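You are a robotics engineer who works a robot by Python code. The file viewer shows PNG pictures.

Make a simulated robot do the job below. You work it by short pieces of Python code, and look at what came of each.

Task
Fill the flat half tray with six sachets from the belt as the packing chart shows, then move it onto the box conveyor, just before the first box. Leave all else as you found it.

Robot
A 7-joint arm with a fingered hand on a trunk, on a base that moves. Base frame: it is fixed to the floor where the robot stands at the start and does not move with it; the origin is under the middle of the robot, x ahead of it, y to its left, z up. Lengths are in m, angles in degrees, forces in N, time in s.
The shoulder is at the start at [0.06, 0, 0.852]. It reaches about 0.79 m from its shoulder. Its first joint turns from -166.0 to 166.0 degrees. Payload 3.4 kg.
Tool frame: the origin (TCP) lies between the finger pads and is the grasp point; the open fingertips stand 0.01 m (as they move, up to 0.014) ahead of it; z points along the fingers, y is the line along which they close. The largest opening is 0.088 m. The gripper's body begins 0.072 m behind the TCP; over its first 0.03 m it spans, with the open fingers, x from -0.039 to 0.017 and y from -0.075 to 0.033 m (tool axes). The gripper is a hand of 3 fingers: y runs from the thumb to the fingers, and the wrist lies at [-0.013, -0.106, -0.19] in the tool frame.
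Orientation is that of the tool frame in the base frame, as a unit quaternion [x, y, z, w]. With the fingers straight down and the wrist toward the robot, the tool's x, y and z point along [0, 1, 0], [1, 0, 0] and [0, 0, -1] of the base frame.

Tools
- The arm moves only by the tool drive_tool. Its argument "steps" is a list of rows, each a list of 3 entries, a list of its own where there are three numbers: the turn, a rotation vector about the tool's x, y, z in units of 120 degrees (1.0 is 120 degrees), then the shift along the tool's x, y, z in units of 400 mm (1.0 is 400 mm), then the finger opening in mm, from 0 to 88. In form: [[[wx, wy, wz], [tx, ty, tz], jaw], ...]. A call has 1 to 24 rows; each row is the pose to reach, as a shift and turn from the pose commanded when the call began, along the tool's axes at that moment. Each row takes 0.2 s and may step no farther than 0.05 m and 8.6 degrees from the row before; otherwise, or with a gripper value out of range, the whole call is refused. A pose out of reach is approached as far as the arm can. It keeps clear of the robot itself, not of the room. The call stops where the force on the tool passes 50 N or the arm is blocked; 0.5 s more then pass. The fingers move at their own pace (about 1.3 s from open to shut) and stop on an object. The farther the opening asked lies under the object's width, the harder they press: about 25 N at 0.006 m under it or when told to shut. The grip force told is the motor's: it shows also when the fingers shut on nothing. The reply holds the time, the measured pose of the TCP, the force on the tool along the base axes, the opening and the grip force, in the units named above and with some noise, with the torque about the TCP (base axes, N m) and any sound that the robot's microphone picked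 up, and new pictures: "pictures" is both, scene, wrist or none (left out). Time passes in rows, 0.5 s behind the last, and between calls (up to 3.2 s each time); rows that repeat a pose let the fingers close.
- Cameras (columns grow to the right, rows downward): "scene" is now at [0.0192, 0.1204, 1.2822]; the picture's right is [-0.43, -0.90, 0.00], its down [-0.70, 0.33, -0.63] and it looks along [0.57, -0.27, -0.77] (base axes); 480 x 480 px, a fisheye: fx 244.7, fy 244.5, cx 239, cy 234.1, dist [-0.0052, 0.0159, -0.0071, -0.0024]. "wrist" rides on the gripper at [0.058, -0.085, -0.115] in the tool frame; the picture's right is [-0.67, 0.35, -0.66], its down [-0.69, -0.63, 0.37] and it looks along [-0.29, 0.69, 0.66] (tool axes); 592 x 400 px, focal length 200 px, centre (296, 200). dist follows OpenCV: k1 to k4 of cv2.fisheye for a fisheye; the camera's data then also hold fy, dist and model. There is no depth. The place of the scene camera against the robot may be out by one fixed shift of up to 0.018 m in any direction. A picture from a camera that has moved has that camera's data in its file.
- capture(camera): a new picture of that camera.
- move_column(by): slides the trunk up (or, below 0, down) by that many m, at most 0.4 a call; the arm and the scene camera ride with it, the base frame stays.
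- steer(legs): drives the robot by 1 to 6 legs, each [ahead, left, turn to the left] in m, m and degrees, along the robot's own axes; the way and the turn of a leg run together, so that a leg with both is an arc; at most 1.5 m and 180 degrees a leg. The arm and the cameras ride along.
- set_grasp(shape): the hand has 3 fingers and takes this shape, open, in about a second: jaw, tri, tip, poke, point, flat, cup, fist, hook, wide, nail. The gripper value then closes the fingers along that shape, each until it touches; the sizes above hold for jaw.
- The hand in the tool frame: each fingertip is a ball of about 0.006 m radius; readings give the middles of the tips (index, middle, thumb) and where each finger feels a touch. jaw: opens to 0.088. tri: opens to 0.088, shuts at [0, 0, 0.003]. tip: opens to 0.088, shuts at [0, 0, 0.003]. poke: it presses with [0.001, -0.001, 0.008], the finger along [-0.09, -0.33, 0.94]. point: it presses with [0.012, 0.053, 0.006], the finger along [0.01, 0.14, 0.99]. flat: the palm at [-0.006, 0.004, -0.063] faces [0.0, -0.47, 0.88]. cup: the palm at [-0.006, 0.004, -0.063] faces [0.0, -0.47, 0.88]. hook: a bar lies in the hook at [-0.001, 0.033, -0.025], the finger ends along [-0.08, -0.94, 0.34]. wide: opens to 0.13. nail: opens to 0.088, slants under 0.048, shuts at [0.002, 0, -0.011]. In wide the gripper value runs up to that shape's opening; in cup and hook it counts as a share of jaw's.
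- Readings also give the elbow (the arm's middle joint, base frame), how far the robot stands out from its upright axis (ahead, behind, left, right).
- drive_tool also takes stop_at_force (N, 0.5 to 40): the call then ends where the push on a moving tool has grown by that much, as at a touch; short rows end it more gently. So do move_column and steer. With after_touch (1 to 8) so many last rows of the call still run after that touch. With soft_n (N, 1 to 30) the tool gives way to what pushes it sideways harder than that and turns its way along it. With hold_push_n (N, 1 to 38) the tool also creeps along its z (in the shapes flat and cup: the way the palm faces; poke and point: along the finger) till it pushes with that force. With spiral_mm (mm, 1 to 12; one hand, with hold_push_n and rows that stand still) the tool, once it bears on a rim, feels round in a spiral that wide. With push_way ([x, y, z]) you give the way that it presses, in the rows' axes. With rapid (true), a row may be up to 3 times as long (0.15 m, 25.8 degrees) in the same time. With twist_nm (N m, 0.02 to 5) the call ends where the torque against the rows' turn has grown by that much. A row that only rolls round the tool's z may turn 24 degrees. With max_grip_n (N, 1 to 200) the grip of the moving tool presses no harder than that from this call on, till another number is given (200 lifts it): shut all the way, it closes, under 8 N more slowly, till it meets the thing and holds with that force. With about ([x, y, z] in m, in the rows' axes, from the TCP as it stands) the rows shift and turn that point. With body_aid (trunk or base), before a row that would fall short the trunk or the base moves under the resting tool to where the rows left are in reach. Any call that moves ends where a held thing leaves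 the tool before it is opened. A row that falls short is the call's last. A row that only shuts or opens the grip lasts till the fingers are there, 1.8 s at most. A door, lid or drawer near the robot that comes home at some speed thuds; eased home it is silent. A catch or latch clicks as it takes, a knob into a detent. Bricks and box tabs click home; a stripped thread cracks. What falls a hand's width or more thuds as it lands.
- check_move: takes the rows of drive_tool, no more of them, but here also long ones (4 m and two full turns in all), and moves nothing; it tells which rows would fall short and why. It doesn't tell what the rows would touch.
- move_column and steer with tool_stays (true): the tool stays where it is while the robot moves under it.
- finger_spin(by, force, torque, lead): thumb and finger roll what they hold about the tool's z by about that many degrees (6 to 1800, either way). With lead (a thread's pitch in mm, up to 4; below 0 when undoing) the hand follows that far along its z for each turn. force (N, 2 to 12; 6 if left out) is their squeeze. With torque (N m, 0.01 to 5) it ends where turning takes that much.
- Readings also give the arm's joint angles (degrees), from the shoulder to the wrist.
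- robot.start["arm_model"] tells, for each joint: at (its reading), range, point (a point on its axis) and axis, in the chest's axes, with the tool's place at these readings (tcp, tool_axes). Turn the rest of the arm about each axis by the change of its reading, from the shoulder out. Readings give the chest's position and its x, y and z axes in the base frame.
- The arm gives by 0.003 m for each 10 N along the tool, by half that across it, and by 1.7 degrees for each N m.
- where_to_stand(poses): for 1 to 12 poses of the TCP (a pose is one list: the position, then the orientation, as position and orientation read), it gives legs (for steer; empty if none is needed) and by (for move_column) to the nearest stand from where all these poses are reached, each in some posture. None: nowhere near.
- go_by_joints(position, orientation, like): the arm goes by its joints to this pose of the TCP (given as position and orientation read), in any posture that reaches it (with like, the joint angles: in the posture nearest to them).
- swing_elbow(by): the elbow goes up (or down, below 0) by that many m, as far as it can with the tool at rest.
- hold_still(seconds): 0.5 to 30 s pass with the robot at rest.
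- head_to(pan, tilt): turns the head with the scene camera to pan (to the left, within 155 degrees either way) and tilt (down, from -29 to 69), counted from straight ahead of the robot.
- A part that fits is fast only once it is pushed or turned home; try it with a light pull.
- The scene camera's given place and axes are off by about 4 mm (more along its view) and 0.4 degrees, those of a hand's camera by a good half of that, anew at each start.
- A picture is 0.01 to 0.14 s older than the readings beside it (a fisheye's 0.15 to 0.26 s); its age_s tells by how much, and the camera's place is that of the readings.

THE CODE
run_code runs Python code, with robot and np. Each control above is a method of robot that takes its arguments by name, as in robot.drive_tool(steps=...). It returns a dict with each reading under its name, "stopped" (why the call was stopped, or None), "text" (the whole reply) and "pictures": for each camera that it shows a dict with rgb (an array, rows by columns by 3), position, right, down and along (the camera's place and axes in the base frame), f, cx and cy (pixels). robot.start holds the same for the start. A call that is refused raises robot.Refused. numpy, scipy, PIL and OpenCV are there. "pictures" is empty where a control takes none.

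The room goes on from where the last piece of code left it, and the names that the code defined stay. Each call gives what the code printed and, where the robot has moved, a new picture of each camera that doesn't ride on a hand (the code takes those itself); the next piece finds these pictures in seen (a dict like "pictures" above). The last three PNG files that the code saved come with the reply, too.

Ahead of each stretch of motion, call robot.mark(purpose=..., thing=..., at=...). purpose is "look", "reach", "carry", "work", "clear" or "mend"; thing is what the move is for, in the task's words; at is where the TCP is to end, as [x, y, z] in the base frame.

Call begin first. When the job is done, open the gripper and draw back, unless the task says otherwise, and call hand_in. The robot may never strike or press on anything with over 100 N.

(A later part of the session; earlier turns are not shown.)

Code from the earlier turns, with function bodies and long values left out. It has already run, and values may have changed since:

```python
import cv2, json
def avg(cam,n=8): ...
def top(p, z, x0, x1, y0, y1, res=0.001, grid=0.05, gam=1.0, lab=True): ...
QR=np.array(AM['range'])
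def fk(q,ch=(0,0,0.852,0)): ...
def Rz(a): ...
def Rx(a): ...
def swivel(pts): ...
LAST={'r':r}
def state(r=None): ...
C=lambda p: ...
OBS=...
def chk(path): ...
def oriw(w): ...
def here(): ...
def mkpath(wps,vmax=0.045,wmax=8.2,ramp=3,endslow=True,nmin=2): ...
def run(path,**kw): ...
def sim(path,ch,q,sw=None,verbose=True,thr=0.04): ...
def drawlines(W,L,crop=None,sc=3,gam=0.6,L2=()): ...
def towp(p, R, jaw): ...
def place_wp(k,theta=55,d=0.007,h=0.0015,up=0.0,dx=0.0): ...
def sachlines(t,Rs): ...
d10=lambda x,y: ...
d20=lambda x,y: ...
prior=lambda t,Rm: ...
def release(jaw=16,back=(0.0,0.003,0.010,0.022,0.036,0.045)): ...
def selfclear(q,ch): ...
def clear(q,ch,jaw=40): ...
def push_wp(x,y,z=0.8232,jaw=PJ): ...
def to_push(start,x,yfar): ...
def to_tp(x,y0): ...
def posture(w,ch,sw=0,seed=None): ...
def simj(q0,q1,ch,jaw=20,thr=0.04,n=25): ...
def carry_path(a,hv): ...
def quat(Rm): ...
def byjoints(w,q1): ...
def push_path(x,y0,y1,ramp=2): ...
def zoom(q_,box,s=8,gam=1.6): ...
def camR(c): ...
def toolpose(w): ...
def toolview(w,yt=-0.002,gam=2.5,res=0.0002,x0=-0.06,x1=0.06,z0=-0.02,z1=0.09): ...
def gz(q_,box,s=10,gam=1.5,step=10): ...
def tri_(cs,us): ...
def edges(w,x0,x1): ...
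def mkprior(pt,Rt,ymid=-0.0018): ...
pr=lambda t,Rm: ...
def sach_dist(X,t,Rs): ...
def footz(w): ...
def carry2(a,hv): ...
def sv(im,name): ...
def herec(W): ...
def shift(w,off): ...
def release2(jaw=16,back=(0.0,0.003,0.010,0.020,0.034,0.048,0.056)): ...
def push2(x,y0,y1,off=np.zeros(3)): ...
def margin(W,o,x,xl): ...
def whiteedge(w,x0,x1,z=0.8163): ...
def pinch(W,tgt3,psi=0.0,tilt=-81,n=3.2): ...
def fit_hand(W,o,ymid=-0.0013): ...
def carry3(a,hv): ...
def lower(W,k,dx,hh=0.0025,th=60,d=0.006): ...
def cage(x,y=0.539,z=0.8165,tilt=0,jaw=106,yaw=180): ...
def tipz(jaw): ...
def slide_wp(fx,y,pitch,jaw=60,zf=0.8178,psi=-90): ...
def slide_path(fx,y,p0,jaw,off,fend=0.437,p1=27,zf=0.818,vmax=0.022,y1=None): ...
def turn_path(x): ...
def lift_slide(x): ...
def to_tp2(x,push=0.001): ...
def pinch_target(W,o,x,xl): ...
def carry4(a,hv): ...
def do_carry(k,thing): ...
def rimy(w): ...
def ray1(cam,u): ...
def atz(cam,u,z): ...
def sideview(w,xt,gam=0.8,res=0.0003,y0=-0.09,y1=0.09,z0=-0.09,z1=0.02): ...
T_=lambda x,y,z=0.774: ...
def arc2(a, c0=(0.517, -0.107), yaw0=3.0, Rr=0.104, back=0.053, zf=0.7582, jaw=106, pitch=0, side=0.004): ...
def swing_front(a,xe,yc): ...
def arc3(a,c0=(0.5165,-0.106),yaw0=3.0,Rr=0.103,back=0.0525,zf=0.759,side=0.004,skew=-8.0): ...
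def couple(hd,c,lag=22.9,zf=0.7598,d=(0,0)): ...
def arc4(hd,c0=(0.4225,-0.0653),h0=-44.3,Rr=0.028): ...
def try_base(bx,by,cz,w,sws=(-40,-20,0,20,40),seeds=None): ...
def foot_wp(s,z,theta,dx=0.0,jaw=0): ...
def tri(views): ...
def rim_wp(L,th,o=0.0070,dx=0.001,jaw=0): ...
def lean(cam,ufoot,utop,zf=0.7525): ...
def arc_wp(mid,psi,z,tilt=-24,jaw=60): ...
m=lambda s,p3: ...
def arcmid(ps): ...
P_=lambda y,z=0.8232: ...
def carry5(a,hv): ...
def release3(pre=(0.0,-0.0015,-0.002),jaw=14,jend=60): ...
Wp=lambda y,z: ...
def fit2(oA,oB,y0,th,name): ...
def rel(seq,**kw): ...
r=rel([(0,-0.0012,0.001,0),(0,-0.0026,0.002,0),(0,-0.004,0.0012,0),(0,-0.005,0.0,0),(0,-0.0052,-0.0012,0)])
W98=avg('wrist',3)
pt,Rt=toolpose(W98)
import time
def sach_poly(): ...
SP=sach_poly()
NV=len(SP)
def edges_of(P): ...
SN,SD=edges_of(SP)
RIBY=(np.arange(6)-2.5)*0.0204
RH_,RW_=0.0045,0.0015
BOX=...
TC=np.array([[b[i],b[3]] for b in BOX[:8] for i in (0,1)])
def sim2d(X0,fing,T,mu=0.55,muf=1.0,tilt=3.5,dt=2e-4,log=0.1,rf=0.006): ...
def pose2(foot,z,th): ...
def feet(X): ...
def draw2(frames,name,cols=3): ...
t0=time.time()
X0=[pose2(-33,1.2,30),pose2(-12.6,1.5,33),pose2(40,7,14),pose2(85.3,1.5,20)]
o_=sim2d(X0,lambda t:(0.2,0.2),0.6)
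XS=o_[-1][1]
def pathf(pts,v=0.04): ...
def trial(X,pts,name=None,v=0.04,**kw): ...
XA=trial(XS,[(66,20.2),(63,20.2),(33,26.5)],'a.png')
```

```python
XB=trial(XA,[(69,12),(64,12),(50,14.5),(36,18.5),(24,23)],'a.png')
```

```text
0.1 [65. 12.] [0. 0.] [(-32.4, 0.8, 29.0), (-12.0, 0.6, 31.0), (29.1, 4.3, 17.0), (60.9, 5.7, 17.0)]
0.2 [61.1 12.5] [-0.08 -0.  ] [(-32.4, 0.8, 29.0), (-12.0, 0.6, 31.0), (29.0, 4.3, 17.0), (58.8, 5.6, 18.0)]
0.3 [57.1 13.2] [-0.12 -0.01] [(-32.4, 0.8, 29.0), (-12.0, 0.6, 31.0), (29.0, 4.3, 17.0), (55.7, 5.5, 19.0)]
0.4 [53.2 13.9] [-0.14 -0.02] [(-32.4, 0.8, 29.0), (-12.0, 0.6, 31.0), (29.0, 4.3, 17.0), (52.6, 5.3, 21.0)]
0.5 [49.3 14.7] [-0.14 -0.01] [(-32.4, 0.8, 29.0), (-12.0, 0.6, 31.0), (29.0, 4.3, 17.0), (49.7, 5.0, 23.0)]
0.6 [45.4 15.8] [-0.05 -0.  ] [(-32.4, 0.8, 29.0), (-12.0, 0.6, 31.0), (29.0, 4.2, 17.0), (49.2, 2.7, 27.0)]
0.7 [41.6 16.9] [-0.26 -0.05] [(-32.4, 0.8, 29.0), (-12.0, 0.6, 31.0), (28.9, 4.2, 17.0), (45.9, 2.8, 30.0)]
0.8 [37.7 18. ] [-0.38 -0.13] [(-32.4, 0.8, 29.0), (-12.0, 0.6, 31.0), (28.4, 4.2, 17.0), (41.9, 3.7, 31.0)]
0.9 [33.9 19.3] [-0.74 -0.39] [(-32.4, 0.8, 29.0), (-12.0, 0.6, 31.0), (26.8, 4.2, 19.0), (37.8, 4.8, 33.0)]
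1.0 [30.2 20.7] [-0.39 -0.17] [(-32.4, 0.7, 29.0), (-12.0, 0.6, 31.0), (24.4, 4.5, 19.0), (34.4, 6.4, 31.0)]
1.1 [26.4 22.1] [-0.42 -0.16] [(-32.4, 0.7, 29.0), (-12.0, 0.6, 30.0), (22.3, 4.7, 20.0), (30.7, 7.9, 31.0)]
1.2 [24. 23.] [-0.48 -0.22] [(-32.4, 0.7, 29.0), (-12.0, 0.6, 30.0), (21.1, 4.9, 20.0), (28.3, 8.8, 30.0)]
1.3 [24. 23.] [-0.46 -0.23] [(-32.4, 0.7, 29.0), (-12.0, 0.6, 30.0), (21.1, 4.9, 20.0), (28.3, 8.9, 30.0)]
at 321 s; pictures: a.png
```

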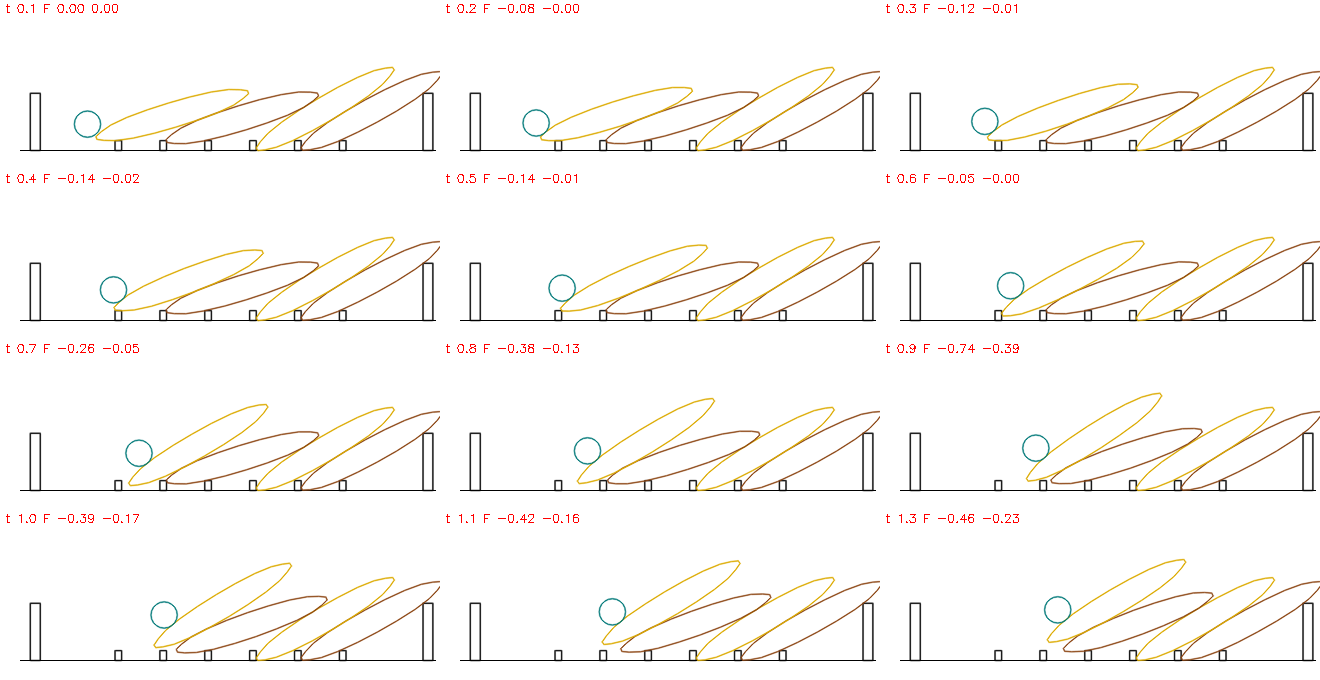

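```python
def trial2(X,pts,tag='',v=0.045,name=None,**kw):
    f,T=pathf(pts,v); o=sim2d(X,f,T+0.25,dt=2.5e-4,**kw); mu=kw.get('mu',0.55)
    rat=[-F[0]/(mu*(0.68-F[1])) for t,X_,fp,F in o]
    print(tag,'max ratio %.2f'%max(rat),'ratios',np.round(rat,1).tolist(),'\n    #4',[round(float(feet(x[1])[2][0])) for x in o],'\n    #5',[round(float(feet(x[1])[3][0])) for x in o],[tuple(float(a) for a in f_) for f_ in feet(o[-1][1])])
    if name: draw2(o[::max(1,len(o)//11)][:11]+[o[-1]],name)
    return o[-1][1]
t0=time.time()
XC=trial2(XB,[(24,23),(4,30.5),(8,36),(14,45)],'C',name='a.png')
XD=trial2(XA,[(33,26.5),(13,33),(-7,41),(-4,48)],'long',name='b.png')
print(time.time()-t0)
```

```text
C max ratio 1.44 ratios [1.3, 1.3, 1.0, 1.3, 1.4, 0.0, -0.0, -0.0, -0.0, -0.0, -0.0] 
    #4 [20, 17, 16, 15, 15, 16, 16, 16, 16, 16, 16] 
    #5 [25, 20, 16, 12, 9, 11, 12, 12, 12, 12, 12] [(-32.4, 0.7, 29.0), (-12.0, 0.6, 31.0), (15.7, 5.2, 23.0), (11.8, 19.2, 23.0)]
long max ratio -0.00 ratios [-0.0, -0.0, -0.0, -0.0, -0.0, -0.0, -0.0, -0.0, -0.0, -0.0, -0.0, -0.0, -0.0] 
    #4 [29, 29, 29, 29, 29, 29, 29, 29, 29, 29, 29, 29, 29] 
    #5 [61, 61, 61, 61, 61, 61, 61, 61, 61, 61, 61, 61, 61] [(-32.4, 0.8, 29.0), (-12.0, 0.6, 31.0), (29.1, 4.3, 17.0), (60.9, 5.7, 17.0)]
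24.750377655029297
at 321 s; pictures: a.png, b.png
```

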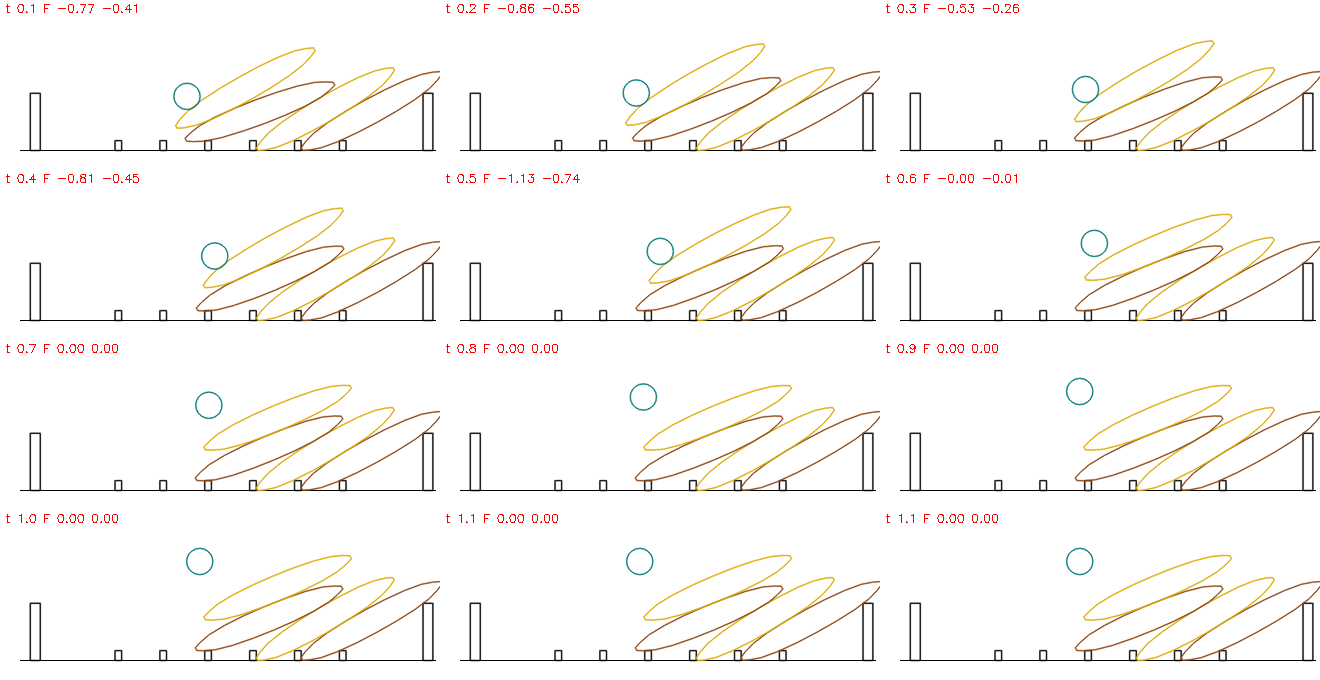

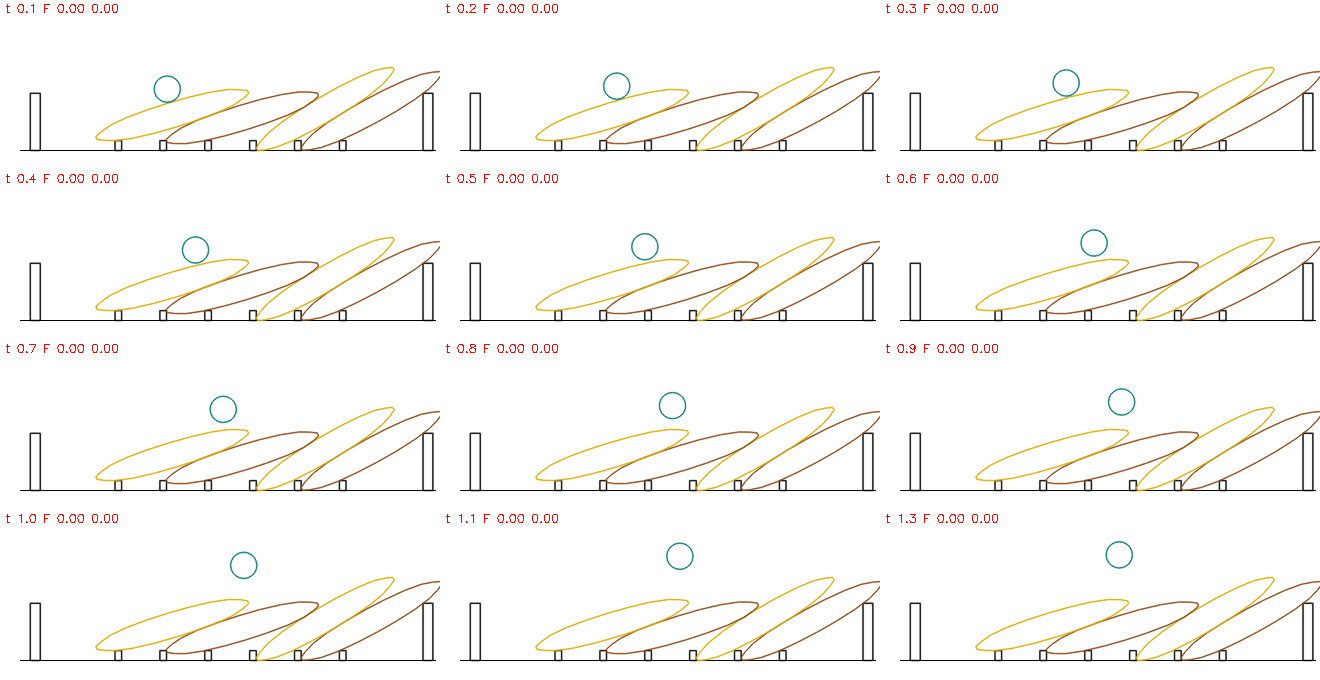

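```python
t0=time.time()
XB1=trial2(XA,[(69,12),(64,12),(50,13.5),(48,13.8),(54,13)],'B1')
XB2=trial2(XB1,[(55,11.5),(52,11.5),(40,15),(28,20),(20,24.5),(26,26)],'B2',name='a.png')
XB3=trial2(XB2,[(40,14),(36,12),(24,13),(12,15.5),(18,16)],'B3',name='b.png')
print(time.time()-t0)
```

```text
B1 max ratio 0.37 ratios [-0.0, 0.3, 0.3, 0.4, 0.1, -0.0, -0.0, -0.0] 
    #4 [29, 29, 29, 29, 29, 29, 29, 29] 
    #5 [61, 58, 54, 50, 49, 49, 49, 49] [(-32.4, 0.8, 29.0), (-12.0, 0.6, 31.0), (29.0, 4.2, 17.0), (49.2, 2.5, 27.0)]
B2 max ratio 1.39 ratios [-0.0, 0.4, 0.6, 1.0, 1.0, 1.2, 1.4, 1.2, 0.3, -0.0, -0.0, -0.0] 
    #4 [29, 29, 29, 28, 28, 28, 28, 28, 29, 29, 29, 29] 
    #5 [49, 46, 42, 37, 33, 29, 25, 21, 22, 22, 22, 22] [(-32.4, 0.7, 29.0), (-12.0, 0.6, 31.0), (28.8, 4.3, 17.0), (21.8, 18.3, 17.0)]
B3 max ratio 0.85 ratios [-0.0, -0.0, 0.5, 0.9, 0.7, 0.8, 0.3, -0.0, -0.0, -0.0] 
    #4 [29, 29, 27, 22, 18, 14, 13, 13, 13, 13] 
    #5 [22, 22, 20, 16, 13, 9, 8, 8, 8, 8] [(-32.4, 0.7, 29.0), (-12.0, 0.6, 30.0), (13.0, 5.1, 24.0), (8.1, 19.8, 24.0)]
21.41267442703247
at 321 s; pictures: a.png, b.png
```

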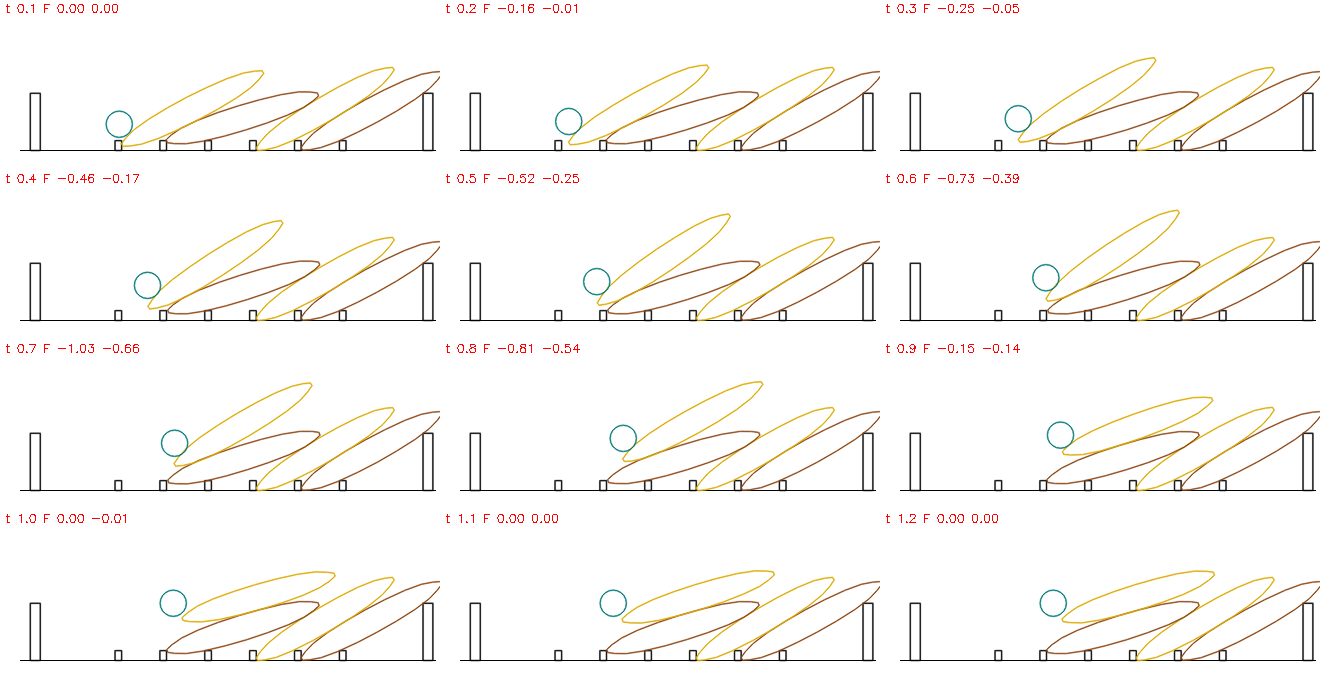

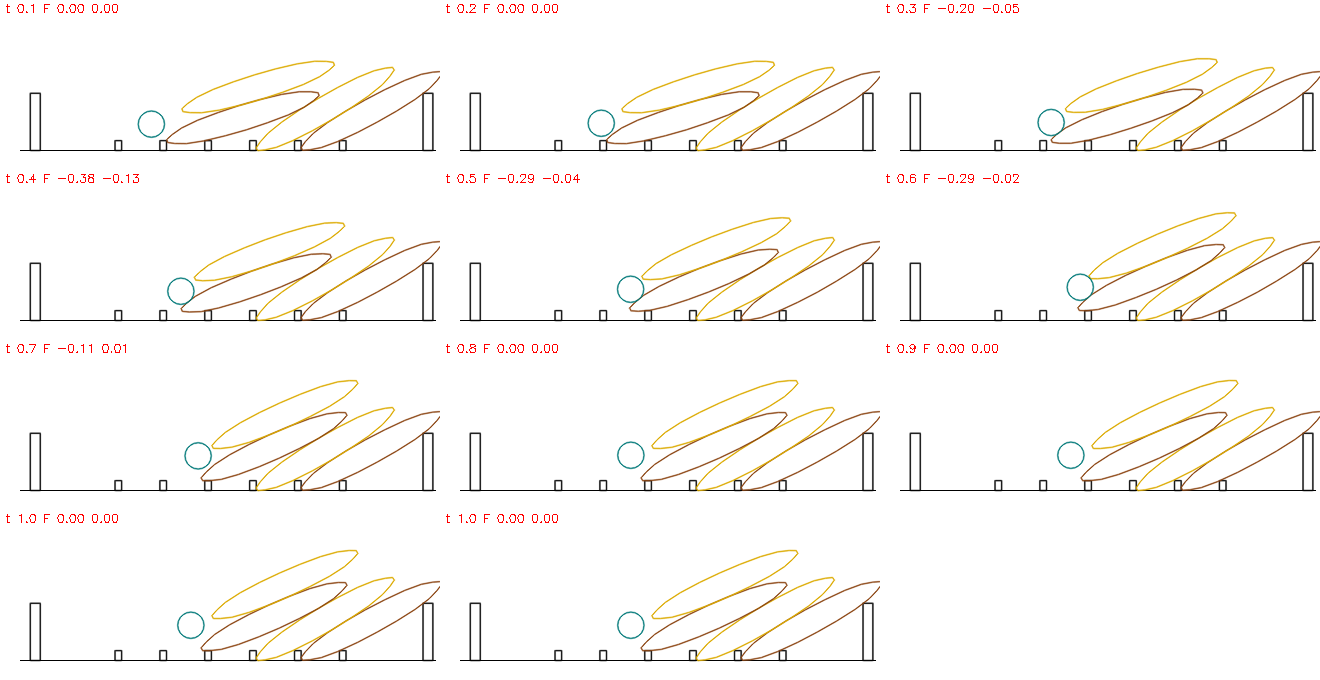

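```python
import inspect, time
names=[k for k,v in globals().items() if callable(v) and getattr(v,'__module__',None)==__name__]
print(names)
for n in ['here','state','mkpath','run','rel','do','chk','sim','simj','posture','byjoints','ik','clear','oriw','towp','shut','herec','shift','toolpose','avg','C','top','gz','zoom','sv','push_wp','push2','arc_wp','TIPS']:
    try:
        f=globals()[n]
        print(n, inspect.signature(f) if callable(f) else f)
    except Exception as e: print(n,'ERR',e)
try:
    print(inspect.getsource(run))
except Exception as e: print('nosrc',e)
```

```text
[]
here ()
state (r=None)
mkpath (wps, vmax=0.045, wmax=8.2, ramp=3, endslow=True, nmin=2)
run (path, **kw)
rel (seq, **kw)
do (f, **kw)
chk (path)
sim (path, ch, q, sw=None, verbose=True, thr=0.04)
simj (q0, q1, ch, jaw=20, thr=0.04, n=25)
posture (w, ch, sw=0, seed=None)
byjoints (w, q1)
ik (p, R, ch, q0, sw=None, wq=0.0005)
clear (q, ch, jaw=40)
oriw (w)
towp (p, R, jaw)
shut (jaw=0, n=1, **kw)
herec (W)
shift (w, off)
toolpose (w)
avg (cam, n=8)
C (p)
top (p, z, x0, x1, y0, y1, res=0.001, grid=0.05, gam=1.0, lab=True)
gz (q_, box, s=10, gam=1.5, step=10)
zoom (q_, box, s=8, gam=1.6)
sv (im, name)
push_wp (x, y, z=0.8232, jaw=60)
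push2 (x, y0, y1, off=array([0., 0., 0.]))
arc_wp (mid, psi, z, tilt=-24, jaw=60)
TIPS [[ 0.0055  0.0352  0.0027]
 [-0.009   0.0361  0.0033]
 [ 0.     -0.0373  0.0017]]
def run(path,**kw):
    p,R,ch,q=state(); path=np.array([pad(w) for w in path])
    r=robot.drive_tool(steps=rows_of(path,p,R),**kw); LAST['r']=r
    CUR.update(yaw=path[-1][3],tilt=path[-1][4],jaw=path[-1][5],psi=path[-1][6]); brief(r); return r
at 321 s; pictures: none, as the robot has not moved
```

```python
W=avg('wrist',4); S=avg('scene',4)
sv(cv2.resize(W['rgb'],None,fx=2,fy=2,interpolation=cv2.INTER_CUBIC),'a.png')
sv(cv2.resize(S['rgb'],None,fx=2,fy=2,interpolation=cv2.INTER_CUBIC),'b.png')
sv(top(C(S),0.77,0.40,0.72,-0.16,0.20,0.0004),'c.png')
print(LAST['r']['text'])
print(here()); print(toolpose(W)[0])
print(SP*1e3); print(BOX*1e3); print(TC*1e3); print(XS, feet(XS))
```

```text
Traceback (most recent call last):
  File "code212", line 4, in <module>
    sv(top(C(S),0.77,0.40,0.72,-0.16,0.20,0.0004),'c.png')
       ~~~^^^^^^^^^^^^^^^^^^^^^^^^^^^^^^^^^^^^^^^
  File "code8", line 4, in top
    im=plane(p,[x1,y1,z],[0,-1,0],[-1,0,0],y1-y0,x1-x0,res)
  File "code5", line 44, in plane
    uv=proj(p,X).astype(np.float32)
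       ~~~~^^^^^
  File "code5", line 19, in proj
    c=(X-p['position'])@R.T
       ~^~~~~~~~~~~~~~
ValueError: operands could not be broadcast together with shapes (800,900,3) (3,3)
at 322 s; pictures: a.png, b.png
```

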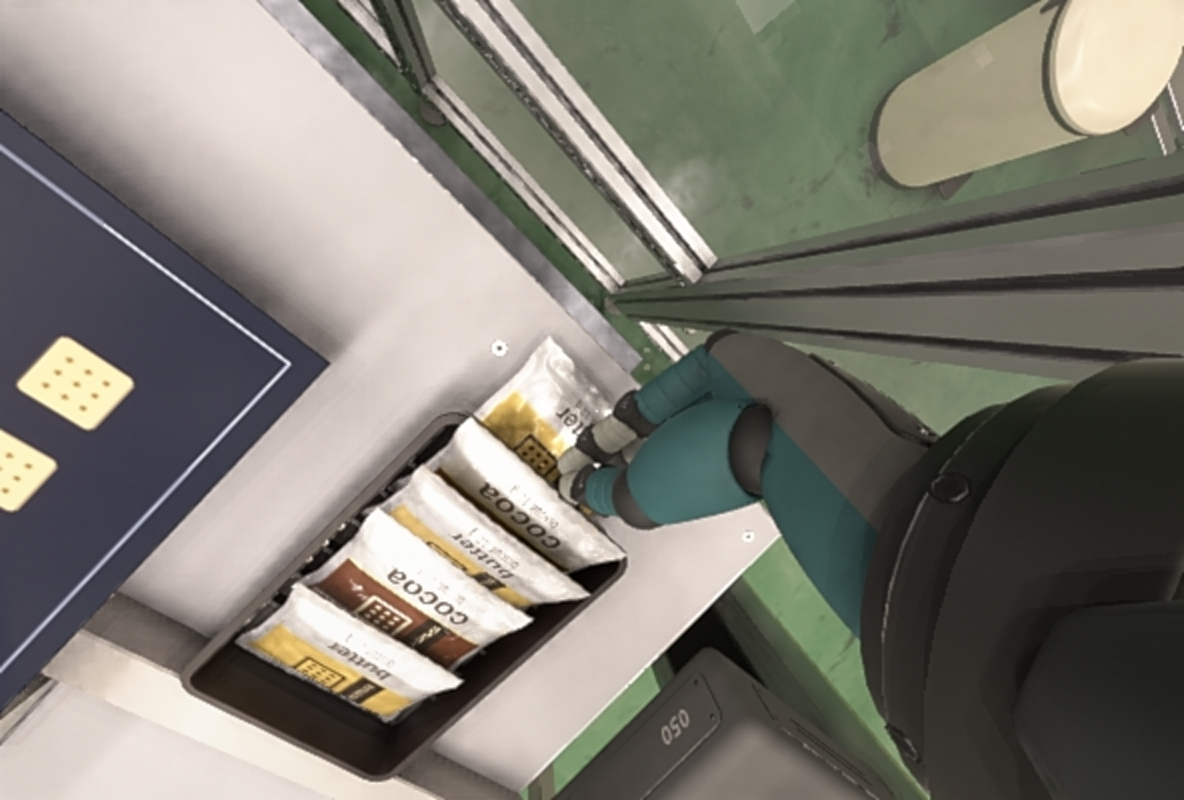

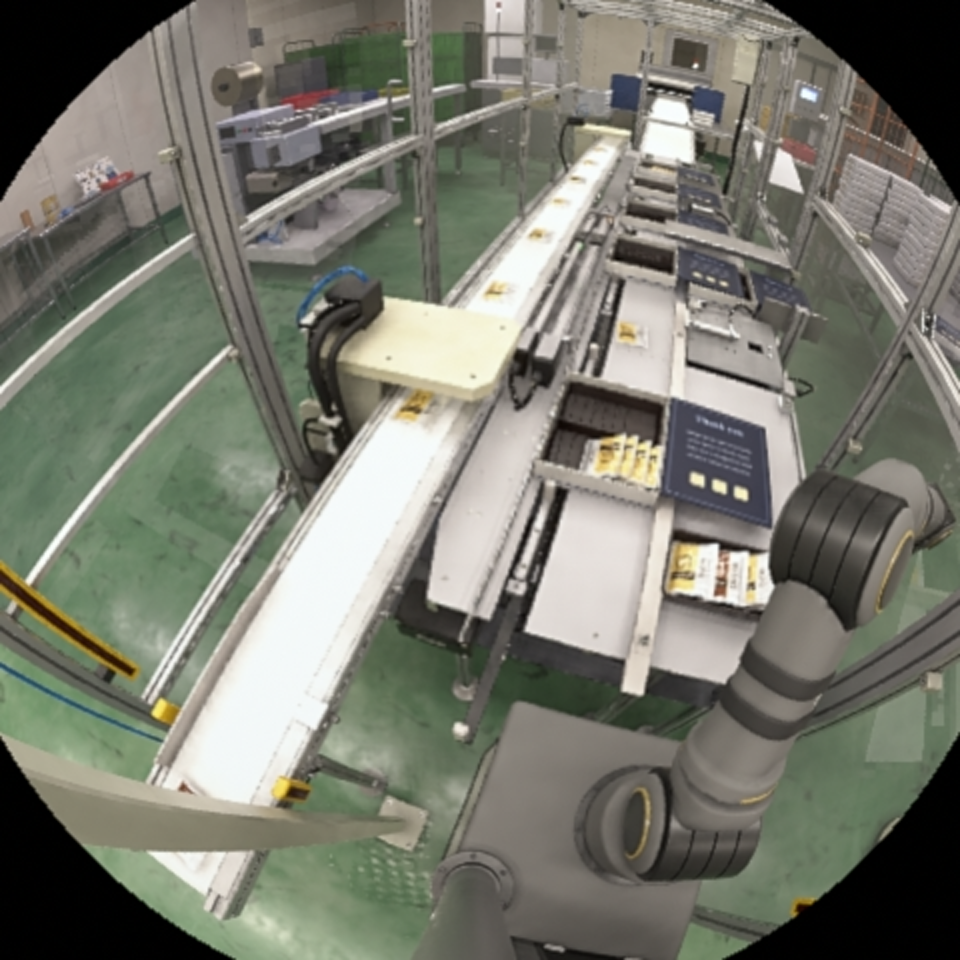

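```python
print(LAST['r']['text'])
print(here()); print(toolpose(W)[0])
print(np.round(SP*1e3,1).tolist()); print((BOX*1e3).round(1).tolist()); print((TC*1e3).round(1).tolist()); print(XS, feet(XS))
sv(gz(W,(80,150,330,400),5,1.0),'a.png')
sv(gz(S,(325,255,400,315),14,1.0),'b.png')
```

```text
time_s: 320.0
position: [0.5557, -0.0887, 0.8109]
orientation: [0.914, -0.024, 0.011, -0.406]
ft_force: [0.4, 0.2, 0.5]
ft_torque: [-0.01, -0.02, 0.01]
gripper_width: 0.0001
grasp_force: 2.2
shape: wide
fingertips: [[0.0048, 0.0039, 0.0037], [-0.0101, 0.0028, 0.0028], [-0.0002, -0.0063, 0.003]]
joint angles: [-8.6, 34.7, -55.6, 98.1, 38.1, 73.2, 34.0]
elbow: [0.3626, 0.0762, 1.1226]
joints allow a turn about the tool's z of: [60.0, -180.0]
trunk travel left (down, up): [-0.395, 0.195]
robot x, y, heading: [0.1362, 0.0791, -0.3]
stands out: [0.495, 0.277, 0.275, 0.291]
chest position: [0.1362, 0.0806, 0.9217]
chest axes: [[1.0, -0.003, 0.0002], [0.003, 1.0, -0.0003], [-0.0002, 0.0003, 1.0]]
head pan, tilt: [20.0, 49.9]
[np.float64(0.5557), np.float64(-0.0887), np.float64(0.8109), np.float64(-89.9521696965566), np.float64(-47.90265735951076), np.float64(0.0), np.float64(-3.0561077619014045)]
[ 0.5554 -0.0898  0.8106]
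[[36.0, 0.7], [33.0, 2.1], [28.0, 3.7], [20.0, 4.9], [10.0, 5.6], [0.0, 5.8], [-10.0, 5.6], [-20.0, 4.9], [-28.0, 3.7], [-33.0, 2.1], [-36.0, 0.7], [-36.0, -0.7], [-33.0, -2.1], [-28.0, -3.7], [-20.0, -4.9], [-10.0, -5.6], [0.0, -5.8], [10.0, -5.6], [20.0, -4.9], [28.0, -3.7], [33.0, -2.1], [36.0, -0.7]]
[[-52.5, -49.5, -20.0, 4.5], [-32.1, -29.1, -20.0, 4.5], [-11.7, -8.7, -20.0, 4.5], [8.7, 11.7, -20.0, 4.5], [29.1, 32.1, -20.0, 4.5], [49.5, 52.5, -20.0, 4.5], [-92.0, -87.5, -20.0, 26.0], [86.5, 120.0, -20.0, 26.0], [-300.0, 300.0, -50.0, 0.0]]
[[-52.5, 4.5], [-49.5, 4.5], [-32.1, 4.5], [-29.1, 4.5], [-11.7, 4.5], [-8.7, 4.5], [8.7, 4.5], [11.7, 4.5], [29.1, 4.5], [32.1, 4.5], [49.5, 4.5], [52.5, 4.5], [-92.0, 26.0], [-87.5, 26.0], [86.5, 26.0], [120.0, 26.0]]
[[-0.064   0.018  -0.4994]
 [-0.043   0.0189 -0.5336]
 [ 0.0049  0.0127 -0.1661]
 [ 0.0511  0.0116 -0.2931]] [(np.float64(-32.4), np.float64(0.8), 29), (np.float64(-12.0), np.float64(0.6), 31), (np.float64(40.4), np.float64(6.8), 10), (np.float64(85.5), np.float64(1.2), 17)]
at 322 s; pictures: a.png, b.png
```

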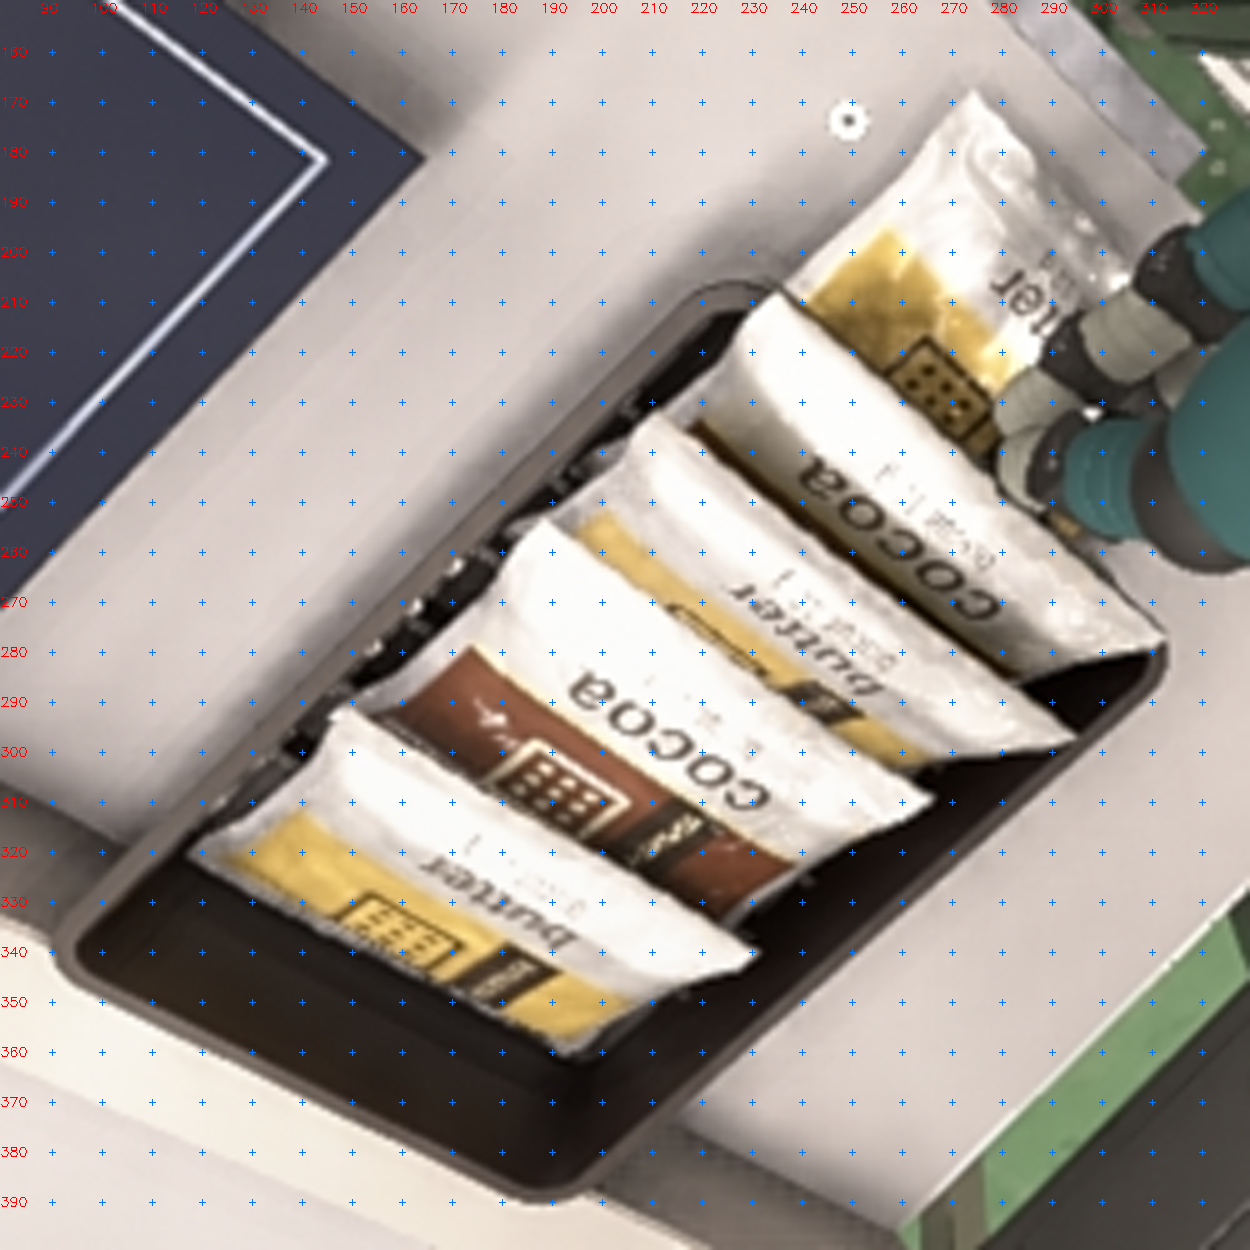

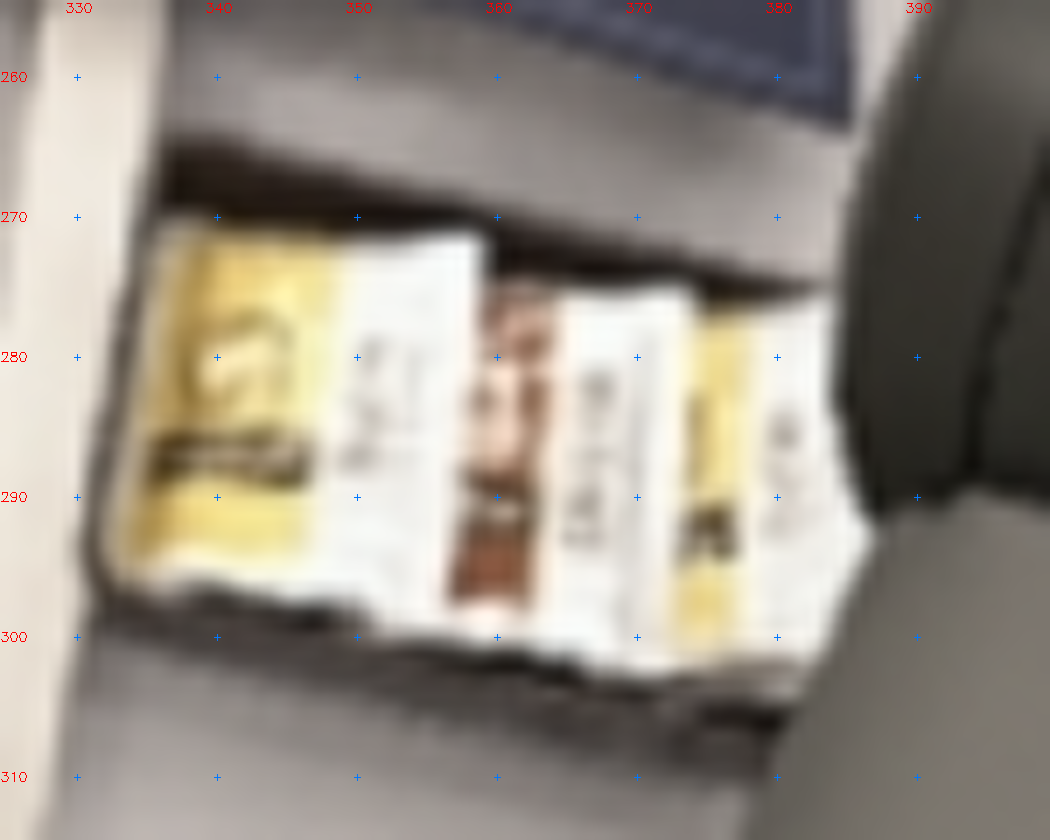

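```python
TF=dict(c=np.array([0.555,0.0184,0.7585]),yaw=-1.8,tilt=3.5)
def tfR(): return Rz(TF['yaw'])@Rx(-TF['tilt'])
def tf(X,Y,Z): return TF['c']+tfR()@np.array([X,Y,Z])*1e-3
def tfi(p): return tfR().T@(np.array(p)-TF['c'])*1e3
print(tf(0,-51,0),tf(0,86,0),tf(0,-90,26))
def tips_of(jaw): return np.array([[0.0052,jaw/2000+0.0055,0.003],[-0.009,jaw/2000+0.0061,0.0033],[0,-jaw/2000-0.0072,0.002]])
def tp(Y,Z,X=0,jaw=30,tilt=-15,T=None):
    T=tips_of(jaw) if T is None else T
    d=T[1]-T[2]; yaw=np.degrees(np.arctan2(-d[0],d[1]))
    w=[0,0,0,yaw,tilt,jaw,TF['yaw']]; R_=oriw(w); w[:3]=tf(X,Y,Z)-R_@(0.5*(T[1]+T[2])); return np.array(w,float)
w=tp(66,20.2); R_=oriw(w); print(w.round(4),[tfi(w[:3]+R_@t).round(1) for t in tips_of(30)])
p,R,ch,q=state(); h=np.array(here(),float)
wps=[h,h+[0,-0.003,0.014,0,0,0,0],[0.556,-0.075,0.855,-75,-44,5,-2.5],[0.558,0.02,0.865,-25,-26,22,-2],tp(66,62)]
path=mkpath(wps); qe=sim(path,ch,q); print(OBS['tray'],OBS['stack']); chk(path)
sim(np.array([tp(66,40),tp(66,20),tp(33,26.5),tp(12,15)]),ch,qe)
```

```text
[ 0.5534 -0.0325  0.7616] [0.5577 0.1042 0.7532] [ 0.5522 -0.0698  0.7899]
[  0.5568   0.0892   0.7784  11.7419 -15.      30.      -1.8   ] [array([18.6, 79.2, 24.2]), array([22.1, 66.2, 19.6]), array([-22.1,  65.8,  20.8])]
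 rows 16 bad 0 qend [-69. -24. -78. 137.  15.  15. -33.] qmin [-69. -24. -78.  97.  14.  15. -33.] qmax [ -9.  35. -50. 137.  38.  75.  35.] maxstep [10.  6.  8.  5.  4.  7.  8.] elbow [ 0.19 -0.02  1.16]
  near: {'tray': (0.02, 'tip'), 'stack': (0.0, 'tip')}
([0.493, -0.072, 0.7], [0.613, 0.116, 0.79]) ([0.5, -0.09, 0.7], [0.603, -0.03, 0.818])
check: every row is in reach
fingertips at the last pose, as now bent (base frame): [[0.559, 0.098, 0.818], [0.56, 0.083, 0.815], [0.552, 0.092, 0.818]]
 rows 4 bad 0 qend [-79. -33. -99. 135.   8.  13. -42.] qmin [-84. -33. -99. 135.   8.   7. -42.] qmax [-69. -24. -78. 139.  15.  15. -33.] maxstep [8. 3. 9. 2. 2. 5. 3.] elbow [ 0.2  -0.07  1.14]
  near: {'table': (0.015, 'tip'), 'rail': (0.01, 'tip'), 'tray': (-0.006, 'tip'), 'stack': (0.015, 'hand')}
at 322 s; pictures: scene
```

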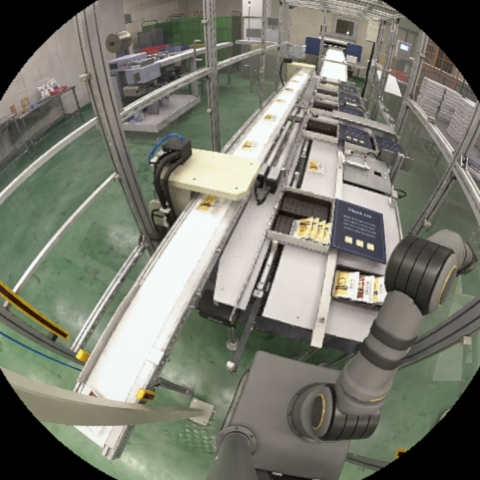

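```python
print(QR.T)
for dz in (0,0.06,0.12,-0.06):
  for dx in (0,-0.1):
    c2=(ch[0]+dx,ch[1],ch[2]+dz,ch[3])
    for sw in (-30,0,30):
        try:
            q1=posture(tp(50,25),c2,sw,seed=[0,10,0,120,0,30,-60.]); cl=clear(q1,c2,30)
            print(dz,dx,sw,q1.round(),fk(q1,c2)[2][3].round(2),{k:round(float(v[0]),3) for k,v in cl.items() if v[0]<0.04 and k not in('tray','table','rail','stack')})
        except AssertionError as e: print(dz,dx,sw,'x')
print(swivel(fk(q,ch)[2]))
```

```text
[[-164.  -84. -147.    2. -164. -115. -172.]
 [ 164.  118.  147.  147.  164.  115.  172.]]
0 0 -30 [-63.  30. -86. 138.  96.  55. -94.] [0.29 0.18 1.15] {}
0 0 0 [ 18.   3.  -1. 138.  79.  29. -92.] [0.24 0.06 1.18] {}
0 0 30 [100.  30.  86. 138.   6.   9. -33.] [ 0.21 -0.05  1.15] {}
0 -0.1 -30 [-38.  35. -60. 115.  93.  51. -83.] [0.24 0.16 1.13] {}
0 -0.1 0 [ 13.  20.  -0. 115.  70.  28. -78.] [0.22 0.05 1.15] {}
0 -0.1 30 [ 65.  35.  60. 115.  -3.  13. -21.] [ 0.19 -0.06  1.13] {}
0.06 0 -30 [ -44.   34.  -64.  138.  110.   54. -108.] [0.33 0.17 1.19] {}
0.06 0 0 [  18.   16.   -0.  138.  102.   29. -119.] [0.29 0.05 1.22] {}
0.06 0 30 [  80.   34.   64.  138.  111.    4. -143.] [ 0.25 -0.07  1.19] {}
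0.06 -0.1 -30 [-30.  41. -49. 115. 104.  49. -94.] [0.27 0.15 1.16] {}
0.06 -0.1 0 [ 13.  29.  -0. 115.  88.  26. -98.] [0.25 0.04 1.19] {}
0.06 -0.1 30 [ 56.  41.  49. 115.  16.   5. -44.] [ 0.22 -0.06  1.16] {}
0.12 0 -30 [ -29.   42.  -46.  136.  122.   56. -121.] [0.38 0.15 1.22] {}
0.12 0 0 [  18.   30.   -0.  136.  119.   33. -139.] [0.35 0.03 1.25] {}
0.12 0 30 [  61.   39.   41.  136.  136.   15. -172.] [ 0.31 -0.07  1.23] {}
0.12 -0.1 -30 [-22.  49. -40. 113. -66. -49.  76.] [0.3  0.14 1.19] {}
0.12 -0.1 0 [ 13.  40.  -0. 113. -75. -27.  63.] [0.29 0.03 1.22] {}
0.12 -0.1 30 [ 49.  49.  40. 113. -69.  -5.  37.] [ 0.25 -0.07  1.19] {}
-0.06 0 -30 [100. -29.  73. 135.  83.  58. -80.] [0.25 0.19 1.09] {}
-0.06 0 0 [ 18.  -6.  -0. 135.  59.  34. -69.] [0.2  0.08 1.12] {}
-0.06 0 30 [-64. -29. -73. 135.  -2.  21. -19.] [ 0.17 -0.04  1.09] {}
-0.06 -0.1 -30 [-47.  31. -71. 112.  83.  54. -72.] [0.22 0.16 1.08] {}
-0.06 -0.1 0 [ 13.  13.  -0. 112.  54.  33. -60.] [0.19 0.06 1.11] {}
-0.06 -0.1 30 [ 74.  31.  71. 112.  -6.  23. -14.] [ 0.17 -0.05  1.08] {}
-28.78982843438176
at 322 s; pictures: none, as the robot has not moved
```

```python
h=np.array(here(),float); h[5]=0
w1=tp(66,64)
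a=mkpath([h,h+[0,-0.003,0.014,0,0,3,0],h+[0,0.0,0.05,8,4,30,0]],vmax=0.02,ramp=2)
qe=sim(a,ch,q,sw=-29)
q1=posture(w1,ch,-20,seed=[-40,20,-60,138,90,45,-90.]); simj(qe,q1,ch,30)
robot.mark(purpose='mend',thing='butter sachet that lies out of its slot',at=[float(x) for x in w1[:3]])
r=run(a)
r=byjoints(w1,q1); print(r['fingertips'])
W=avg('wrist',4); sv(cv2.resize(W['rgb'],None,fx=2,fy=2,interpolation=cv2.INTER_CUBIC),'a.png'); print(herec(W))
```

```text
rows 4 bad 0 qend [-19.  29. -67.  99.  37.  74.  29.] qmin [-19.  29. -67.  96.  37.  73.  29.] qmax [ -9.  35. -56.  99.  38.  76.  34.] maxstep [5. 2. 5. 1. 1. 2. 3.] elbow [0.34 0.1  1.14]
  near: {'tray': (0.024, 'tip'), 'stack': (-0.001, 'tip')}
 joints [-19.  29. -67.  99.  37.  74.  29.] -> [ 95. -20.  75. 137.  83.  46. -82.] near {'tray': (0.022, 'tip'), 'stack': (0.002, 'tip')}
  tcp [[0.56, -0.09, 0.86], [0.56, -0.05, 0.85], [0.58, -0.01, 0.87], [0.58, 0.03, 0.91], [0.58, 0.07, 0.92], [0.58, 0.09, 0.89], [0.56, 0.09, 0.82]]
t 323.9 pos [0.5551, -0.0901, 0.8593] q [0.926, 0.04, 0.036, -0.373] F [-0.3, 0.1, -0.2] w 0.0266 gf 0.0 stopped None
   joints [-15.0, 26.0, -60.8, 99.1, 33.0, 71.7, 31.8] elbow [0.3304, 0.0844, 1.1482] chest [0.1361, 0.0807, 0.9219] base [0.1362, 0.0791, -0.3]
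   >> joints allow a turn about the tool's z of: [60.0, -180.0]
t 327.5 pos [0.5557, 0.0915, 0.8218] q [0.637, 0.759, 0.104, -0.082] F [-0.7, 0.1, 0.7] w 0.0276 gf 0.1 stopped None
   joints [90.2, -14.6, 72.2, 137.3, 79.3, 41.1, -81.2] elbow [0.2267, 0.1337, 1.1784] chest [0.1359, 0.0809, 0.9218] base [0.1363, 0.0791, -0.3]
[[0.0053, 0.0213, 0.0044], [-0.0103, 0.0208, 0.0036], [-0.0004, -0.0211, 0.0027]]
(array([  0.5557,   0.0915,   0.8218,  11.7419, -15.    ,  30.    ,  -1.8   ]), array([-0.0017,  0.0002, -0.0001]))
at 327 s; pictures: scene, a.png
```

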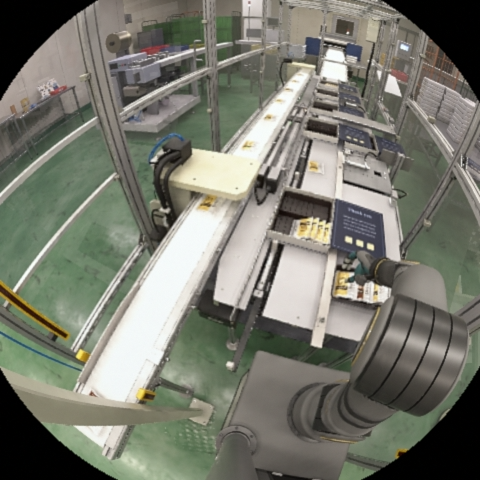

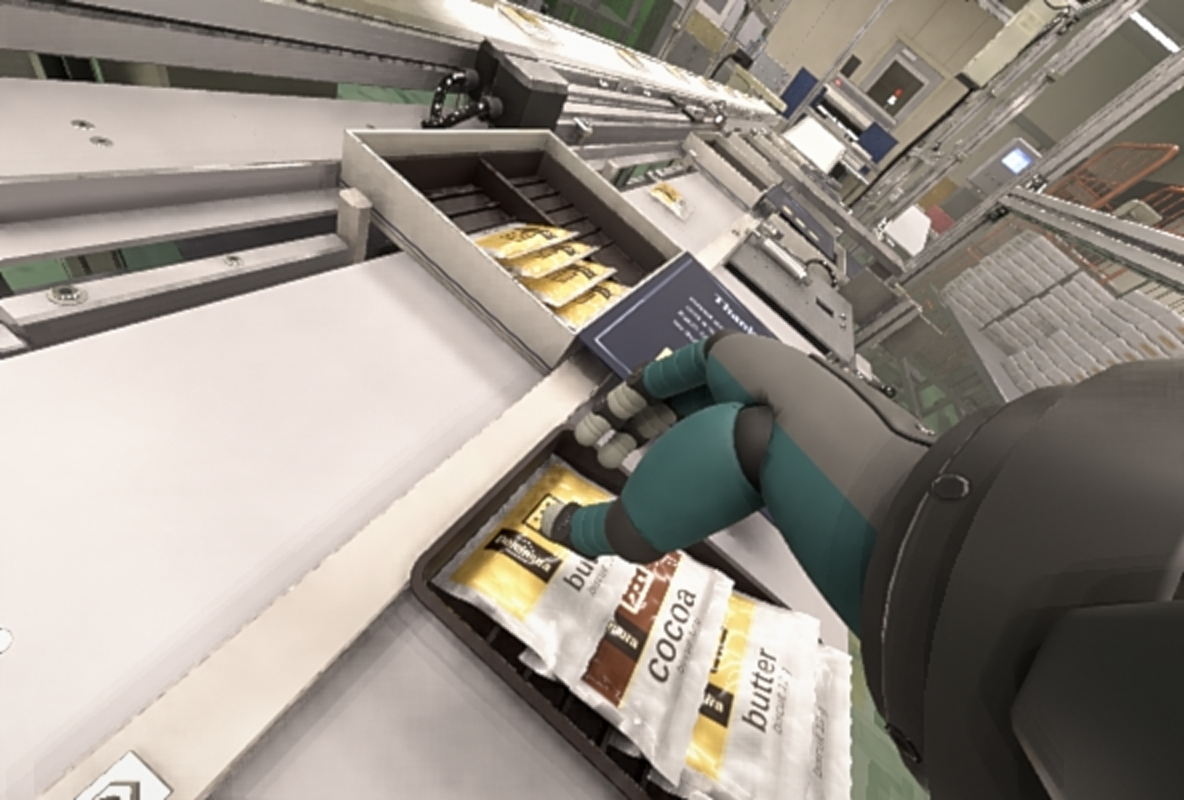

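```python
def tl2():
    L=[]
    for k in range(6):
        y=(k-2.5)*20.4; L.append((tf(-52,y,4.5),tf(52,y,4.5)))
    for (a,b,z) in ((57.2,92,26),(52.7,87.5,26)):
        Q=[tf(a,b,z),tf(a,-b,z),tf(-a,-b,z),tf(-a,b,z)]; L+=[(Q[i],Q[(i+1)%4]) for i in range(4)]
    return L
def sl2(X,dx=None):
    L=[]
    for i,x in enumerate(X):
        t=tf(0 if dx is None else dx[i],x[0]*1e3,x[1]*1e3); Rs=tfR()@Rx(np.degrees(x[2])); L+=sachlines(t,Rs)[:4]
    return L
W=avg('wrist',6)
sv(drawlines(W,tl2(),(195,200,440,400),5,0.7,sl2(XS)),'a.png')
sv(gz(W,(195,200,440,400),5,0.8),'b.png')
```

```text
Traceback (most recent call last):
  File "code217", line 14, in <module>
    sv(drawlines(W,tl2(),(195,200,440,400),5,0.7,sl2(XS)),'a.png')
       ~~~~~~~~~^^^^^^^^^^^^^^^^^^^^^^^^^^^^^^^^^^^^^^^^^
  File "code54", line 18, in drawlines
    im=np.array(Image.fromarray(im).resize(((x1-x0)*sc,(y1-y0)*sc),Image.LANCZOS)); cam=C(W)
                                                                                        ~^^^
  File "code15", line 3, in <lambda>
    C=lambda p: corr(p,XC)
                ~~~~^^^^^^
  File "code14", line 7, in corr
    q['position']=p['position']+B@x[6:9]; B=B@Rot.from_rotvec(x[9:12]).as_matrix()
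                                ~^~~~~~~
ValueError: matmul: Input operand 1 has a mismatch in its core dimension 0, with gufunc signature (n?,k),(k,m?)->(n?,m?) (size 0 is different from 3)
at 327 s; pictures: none, as the robot has not moved
```

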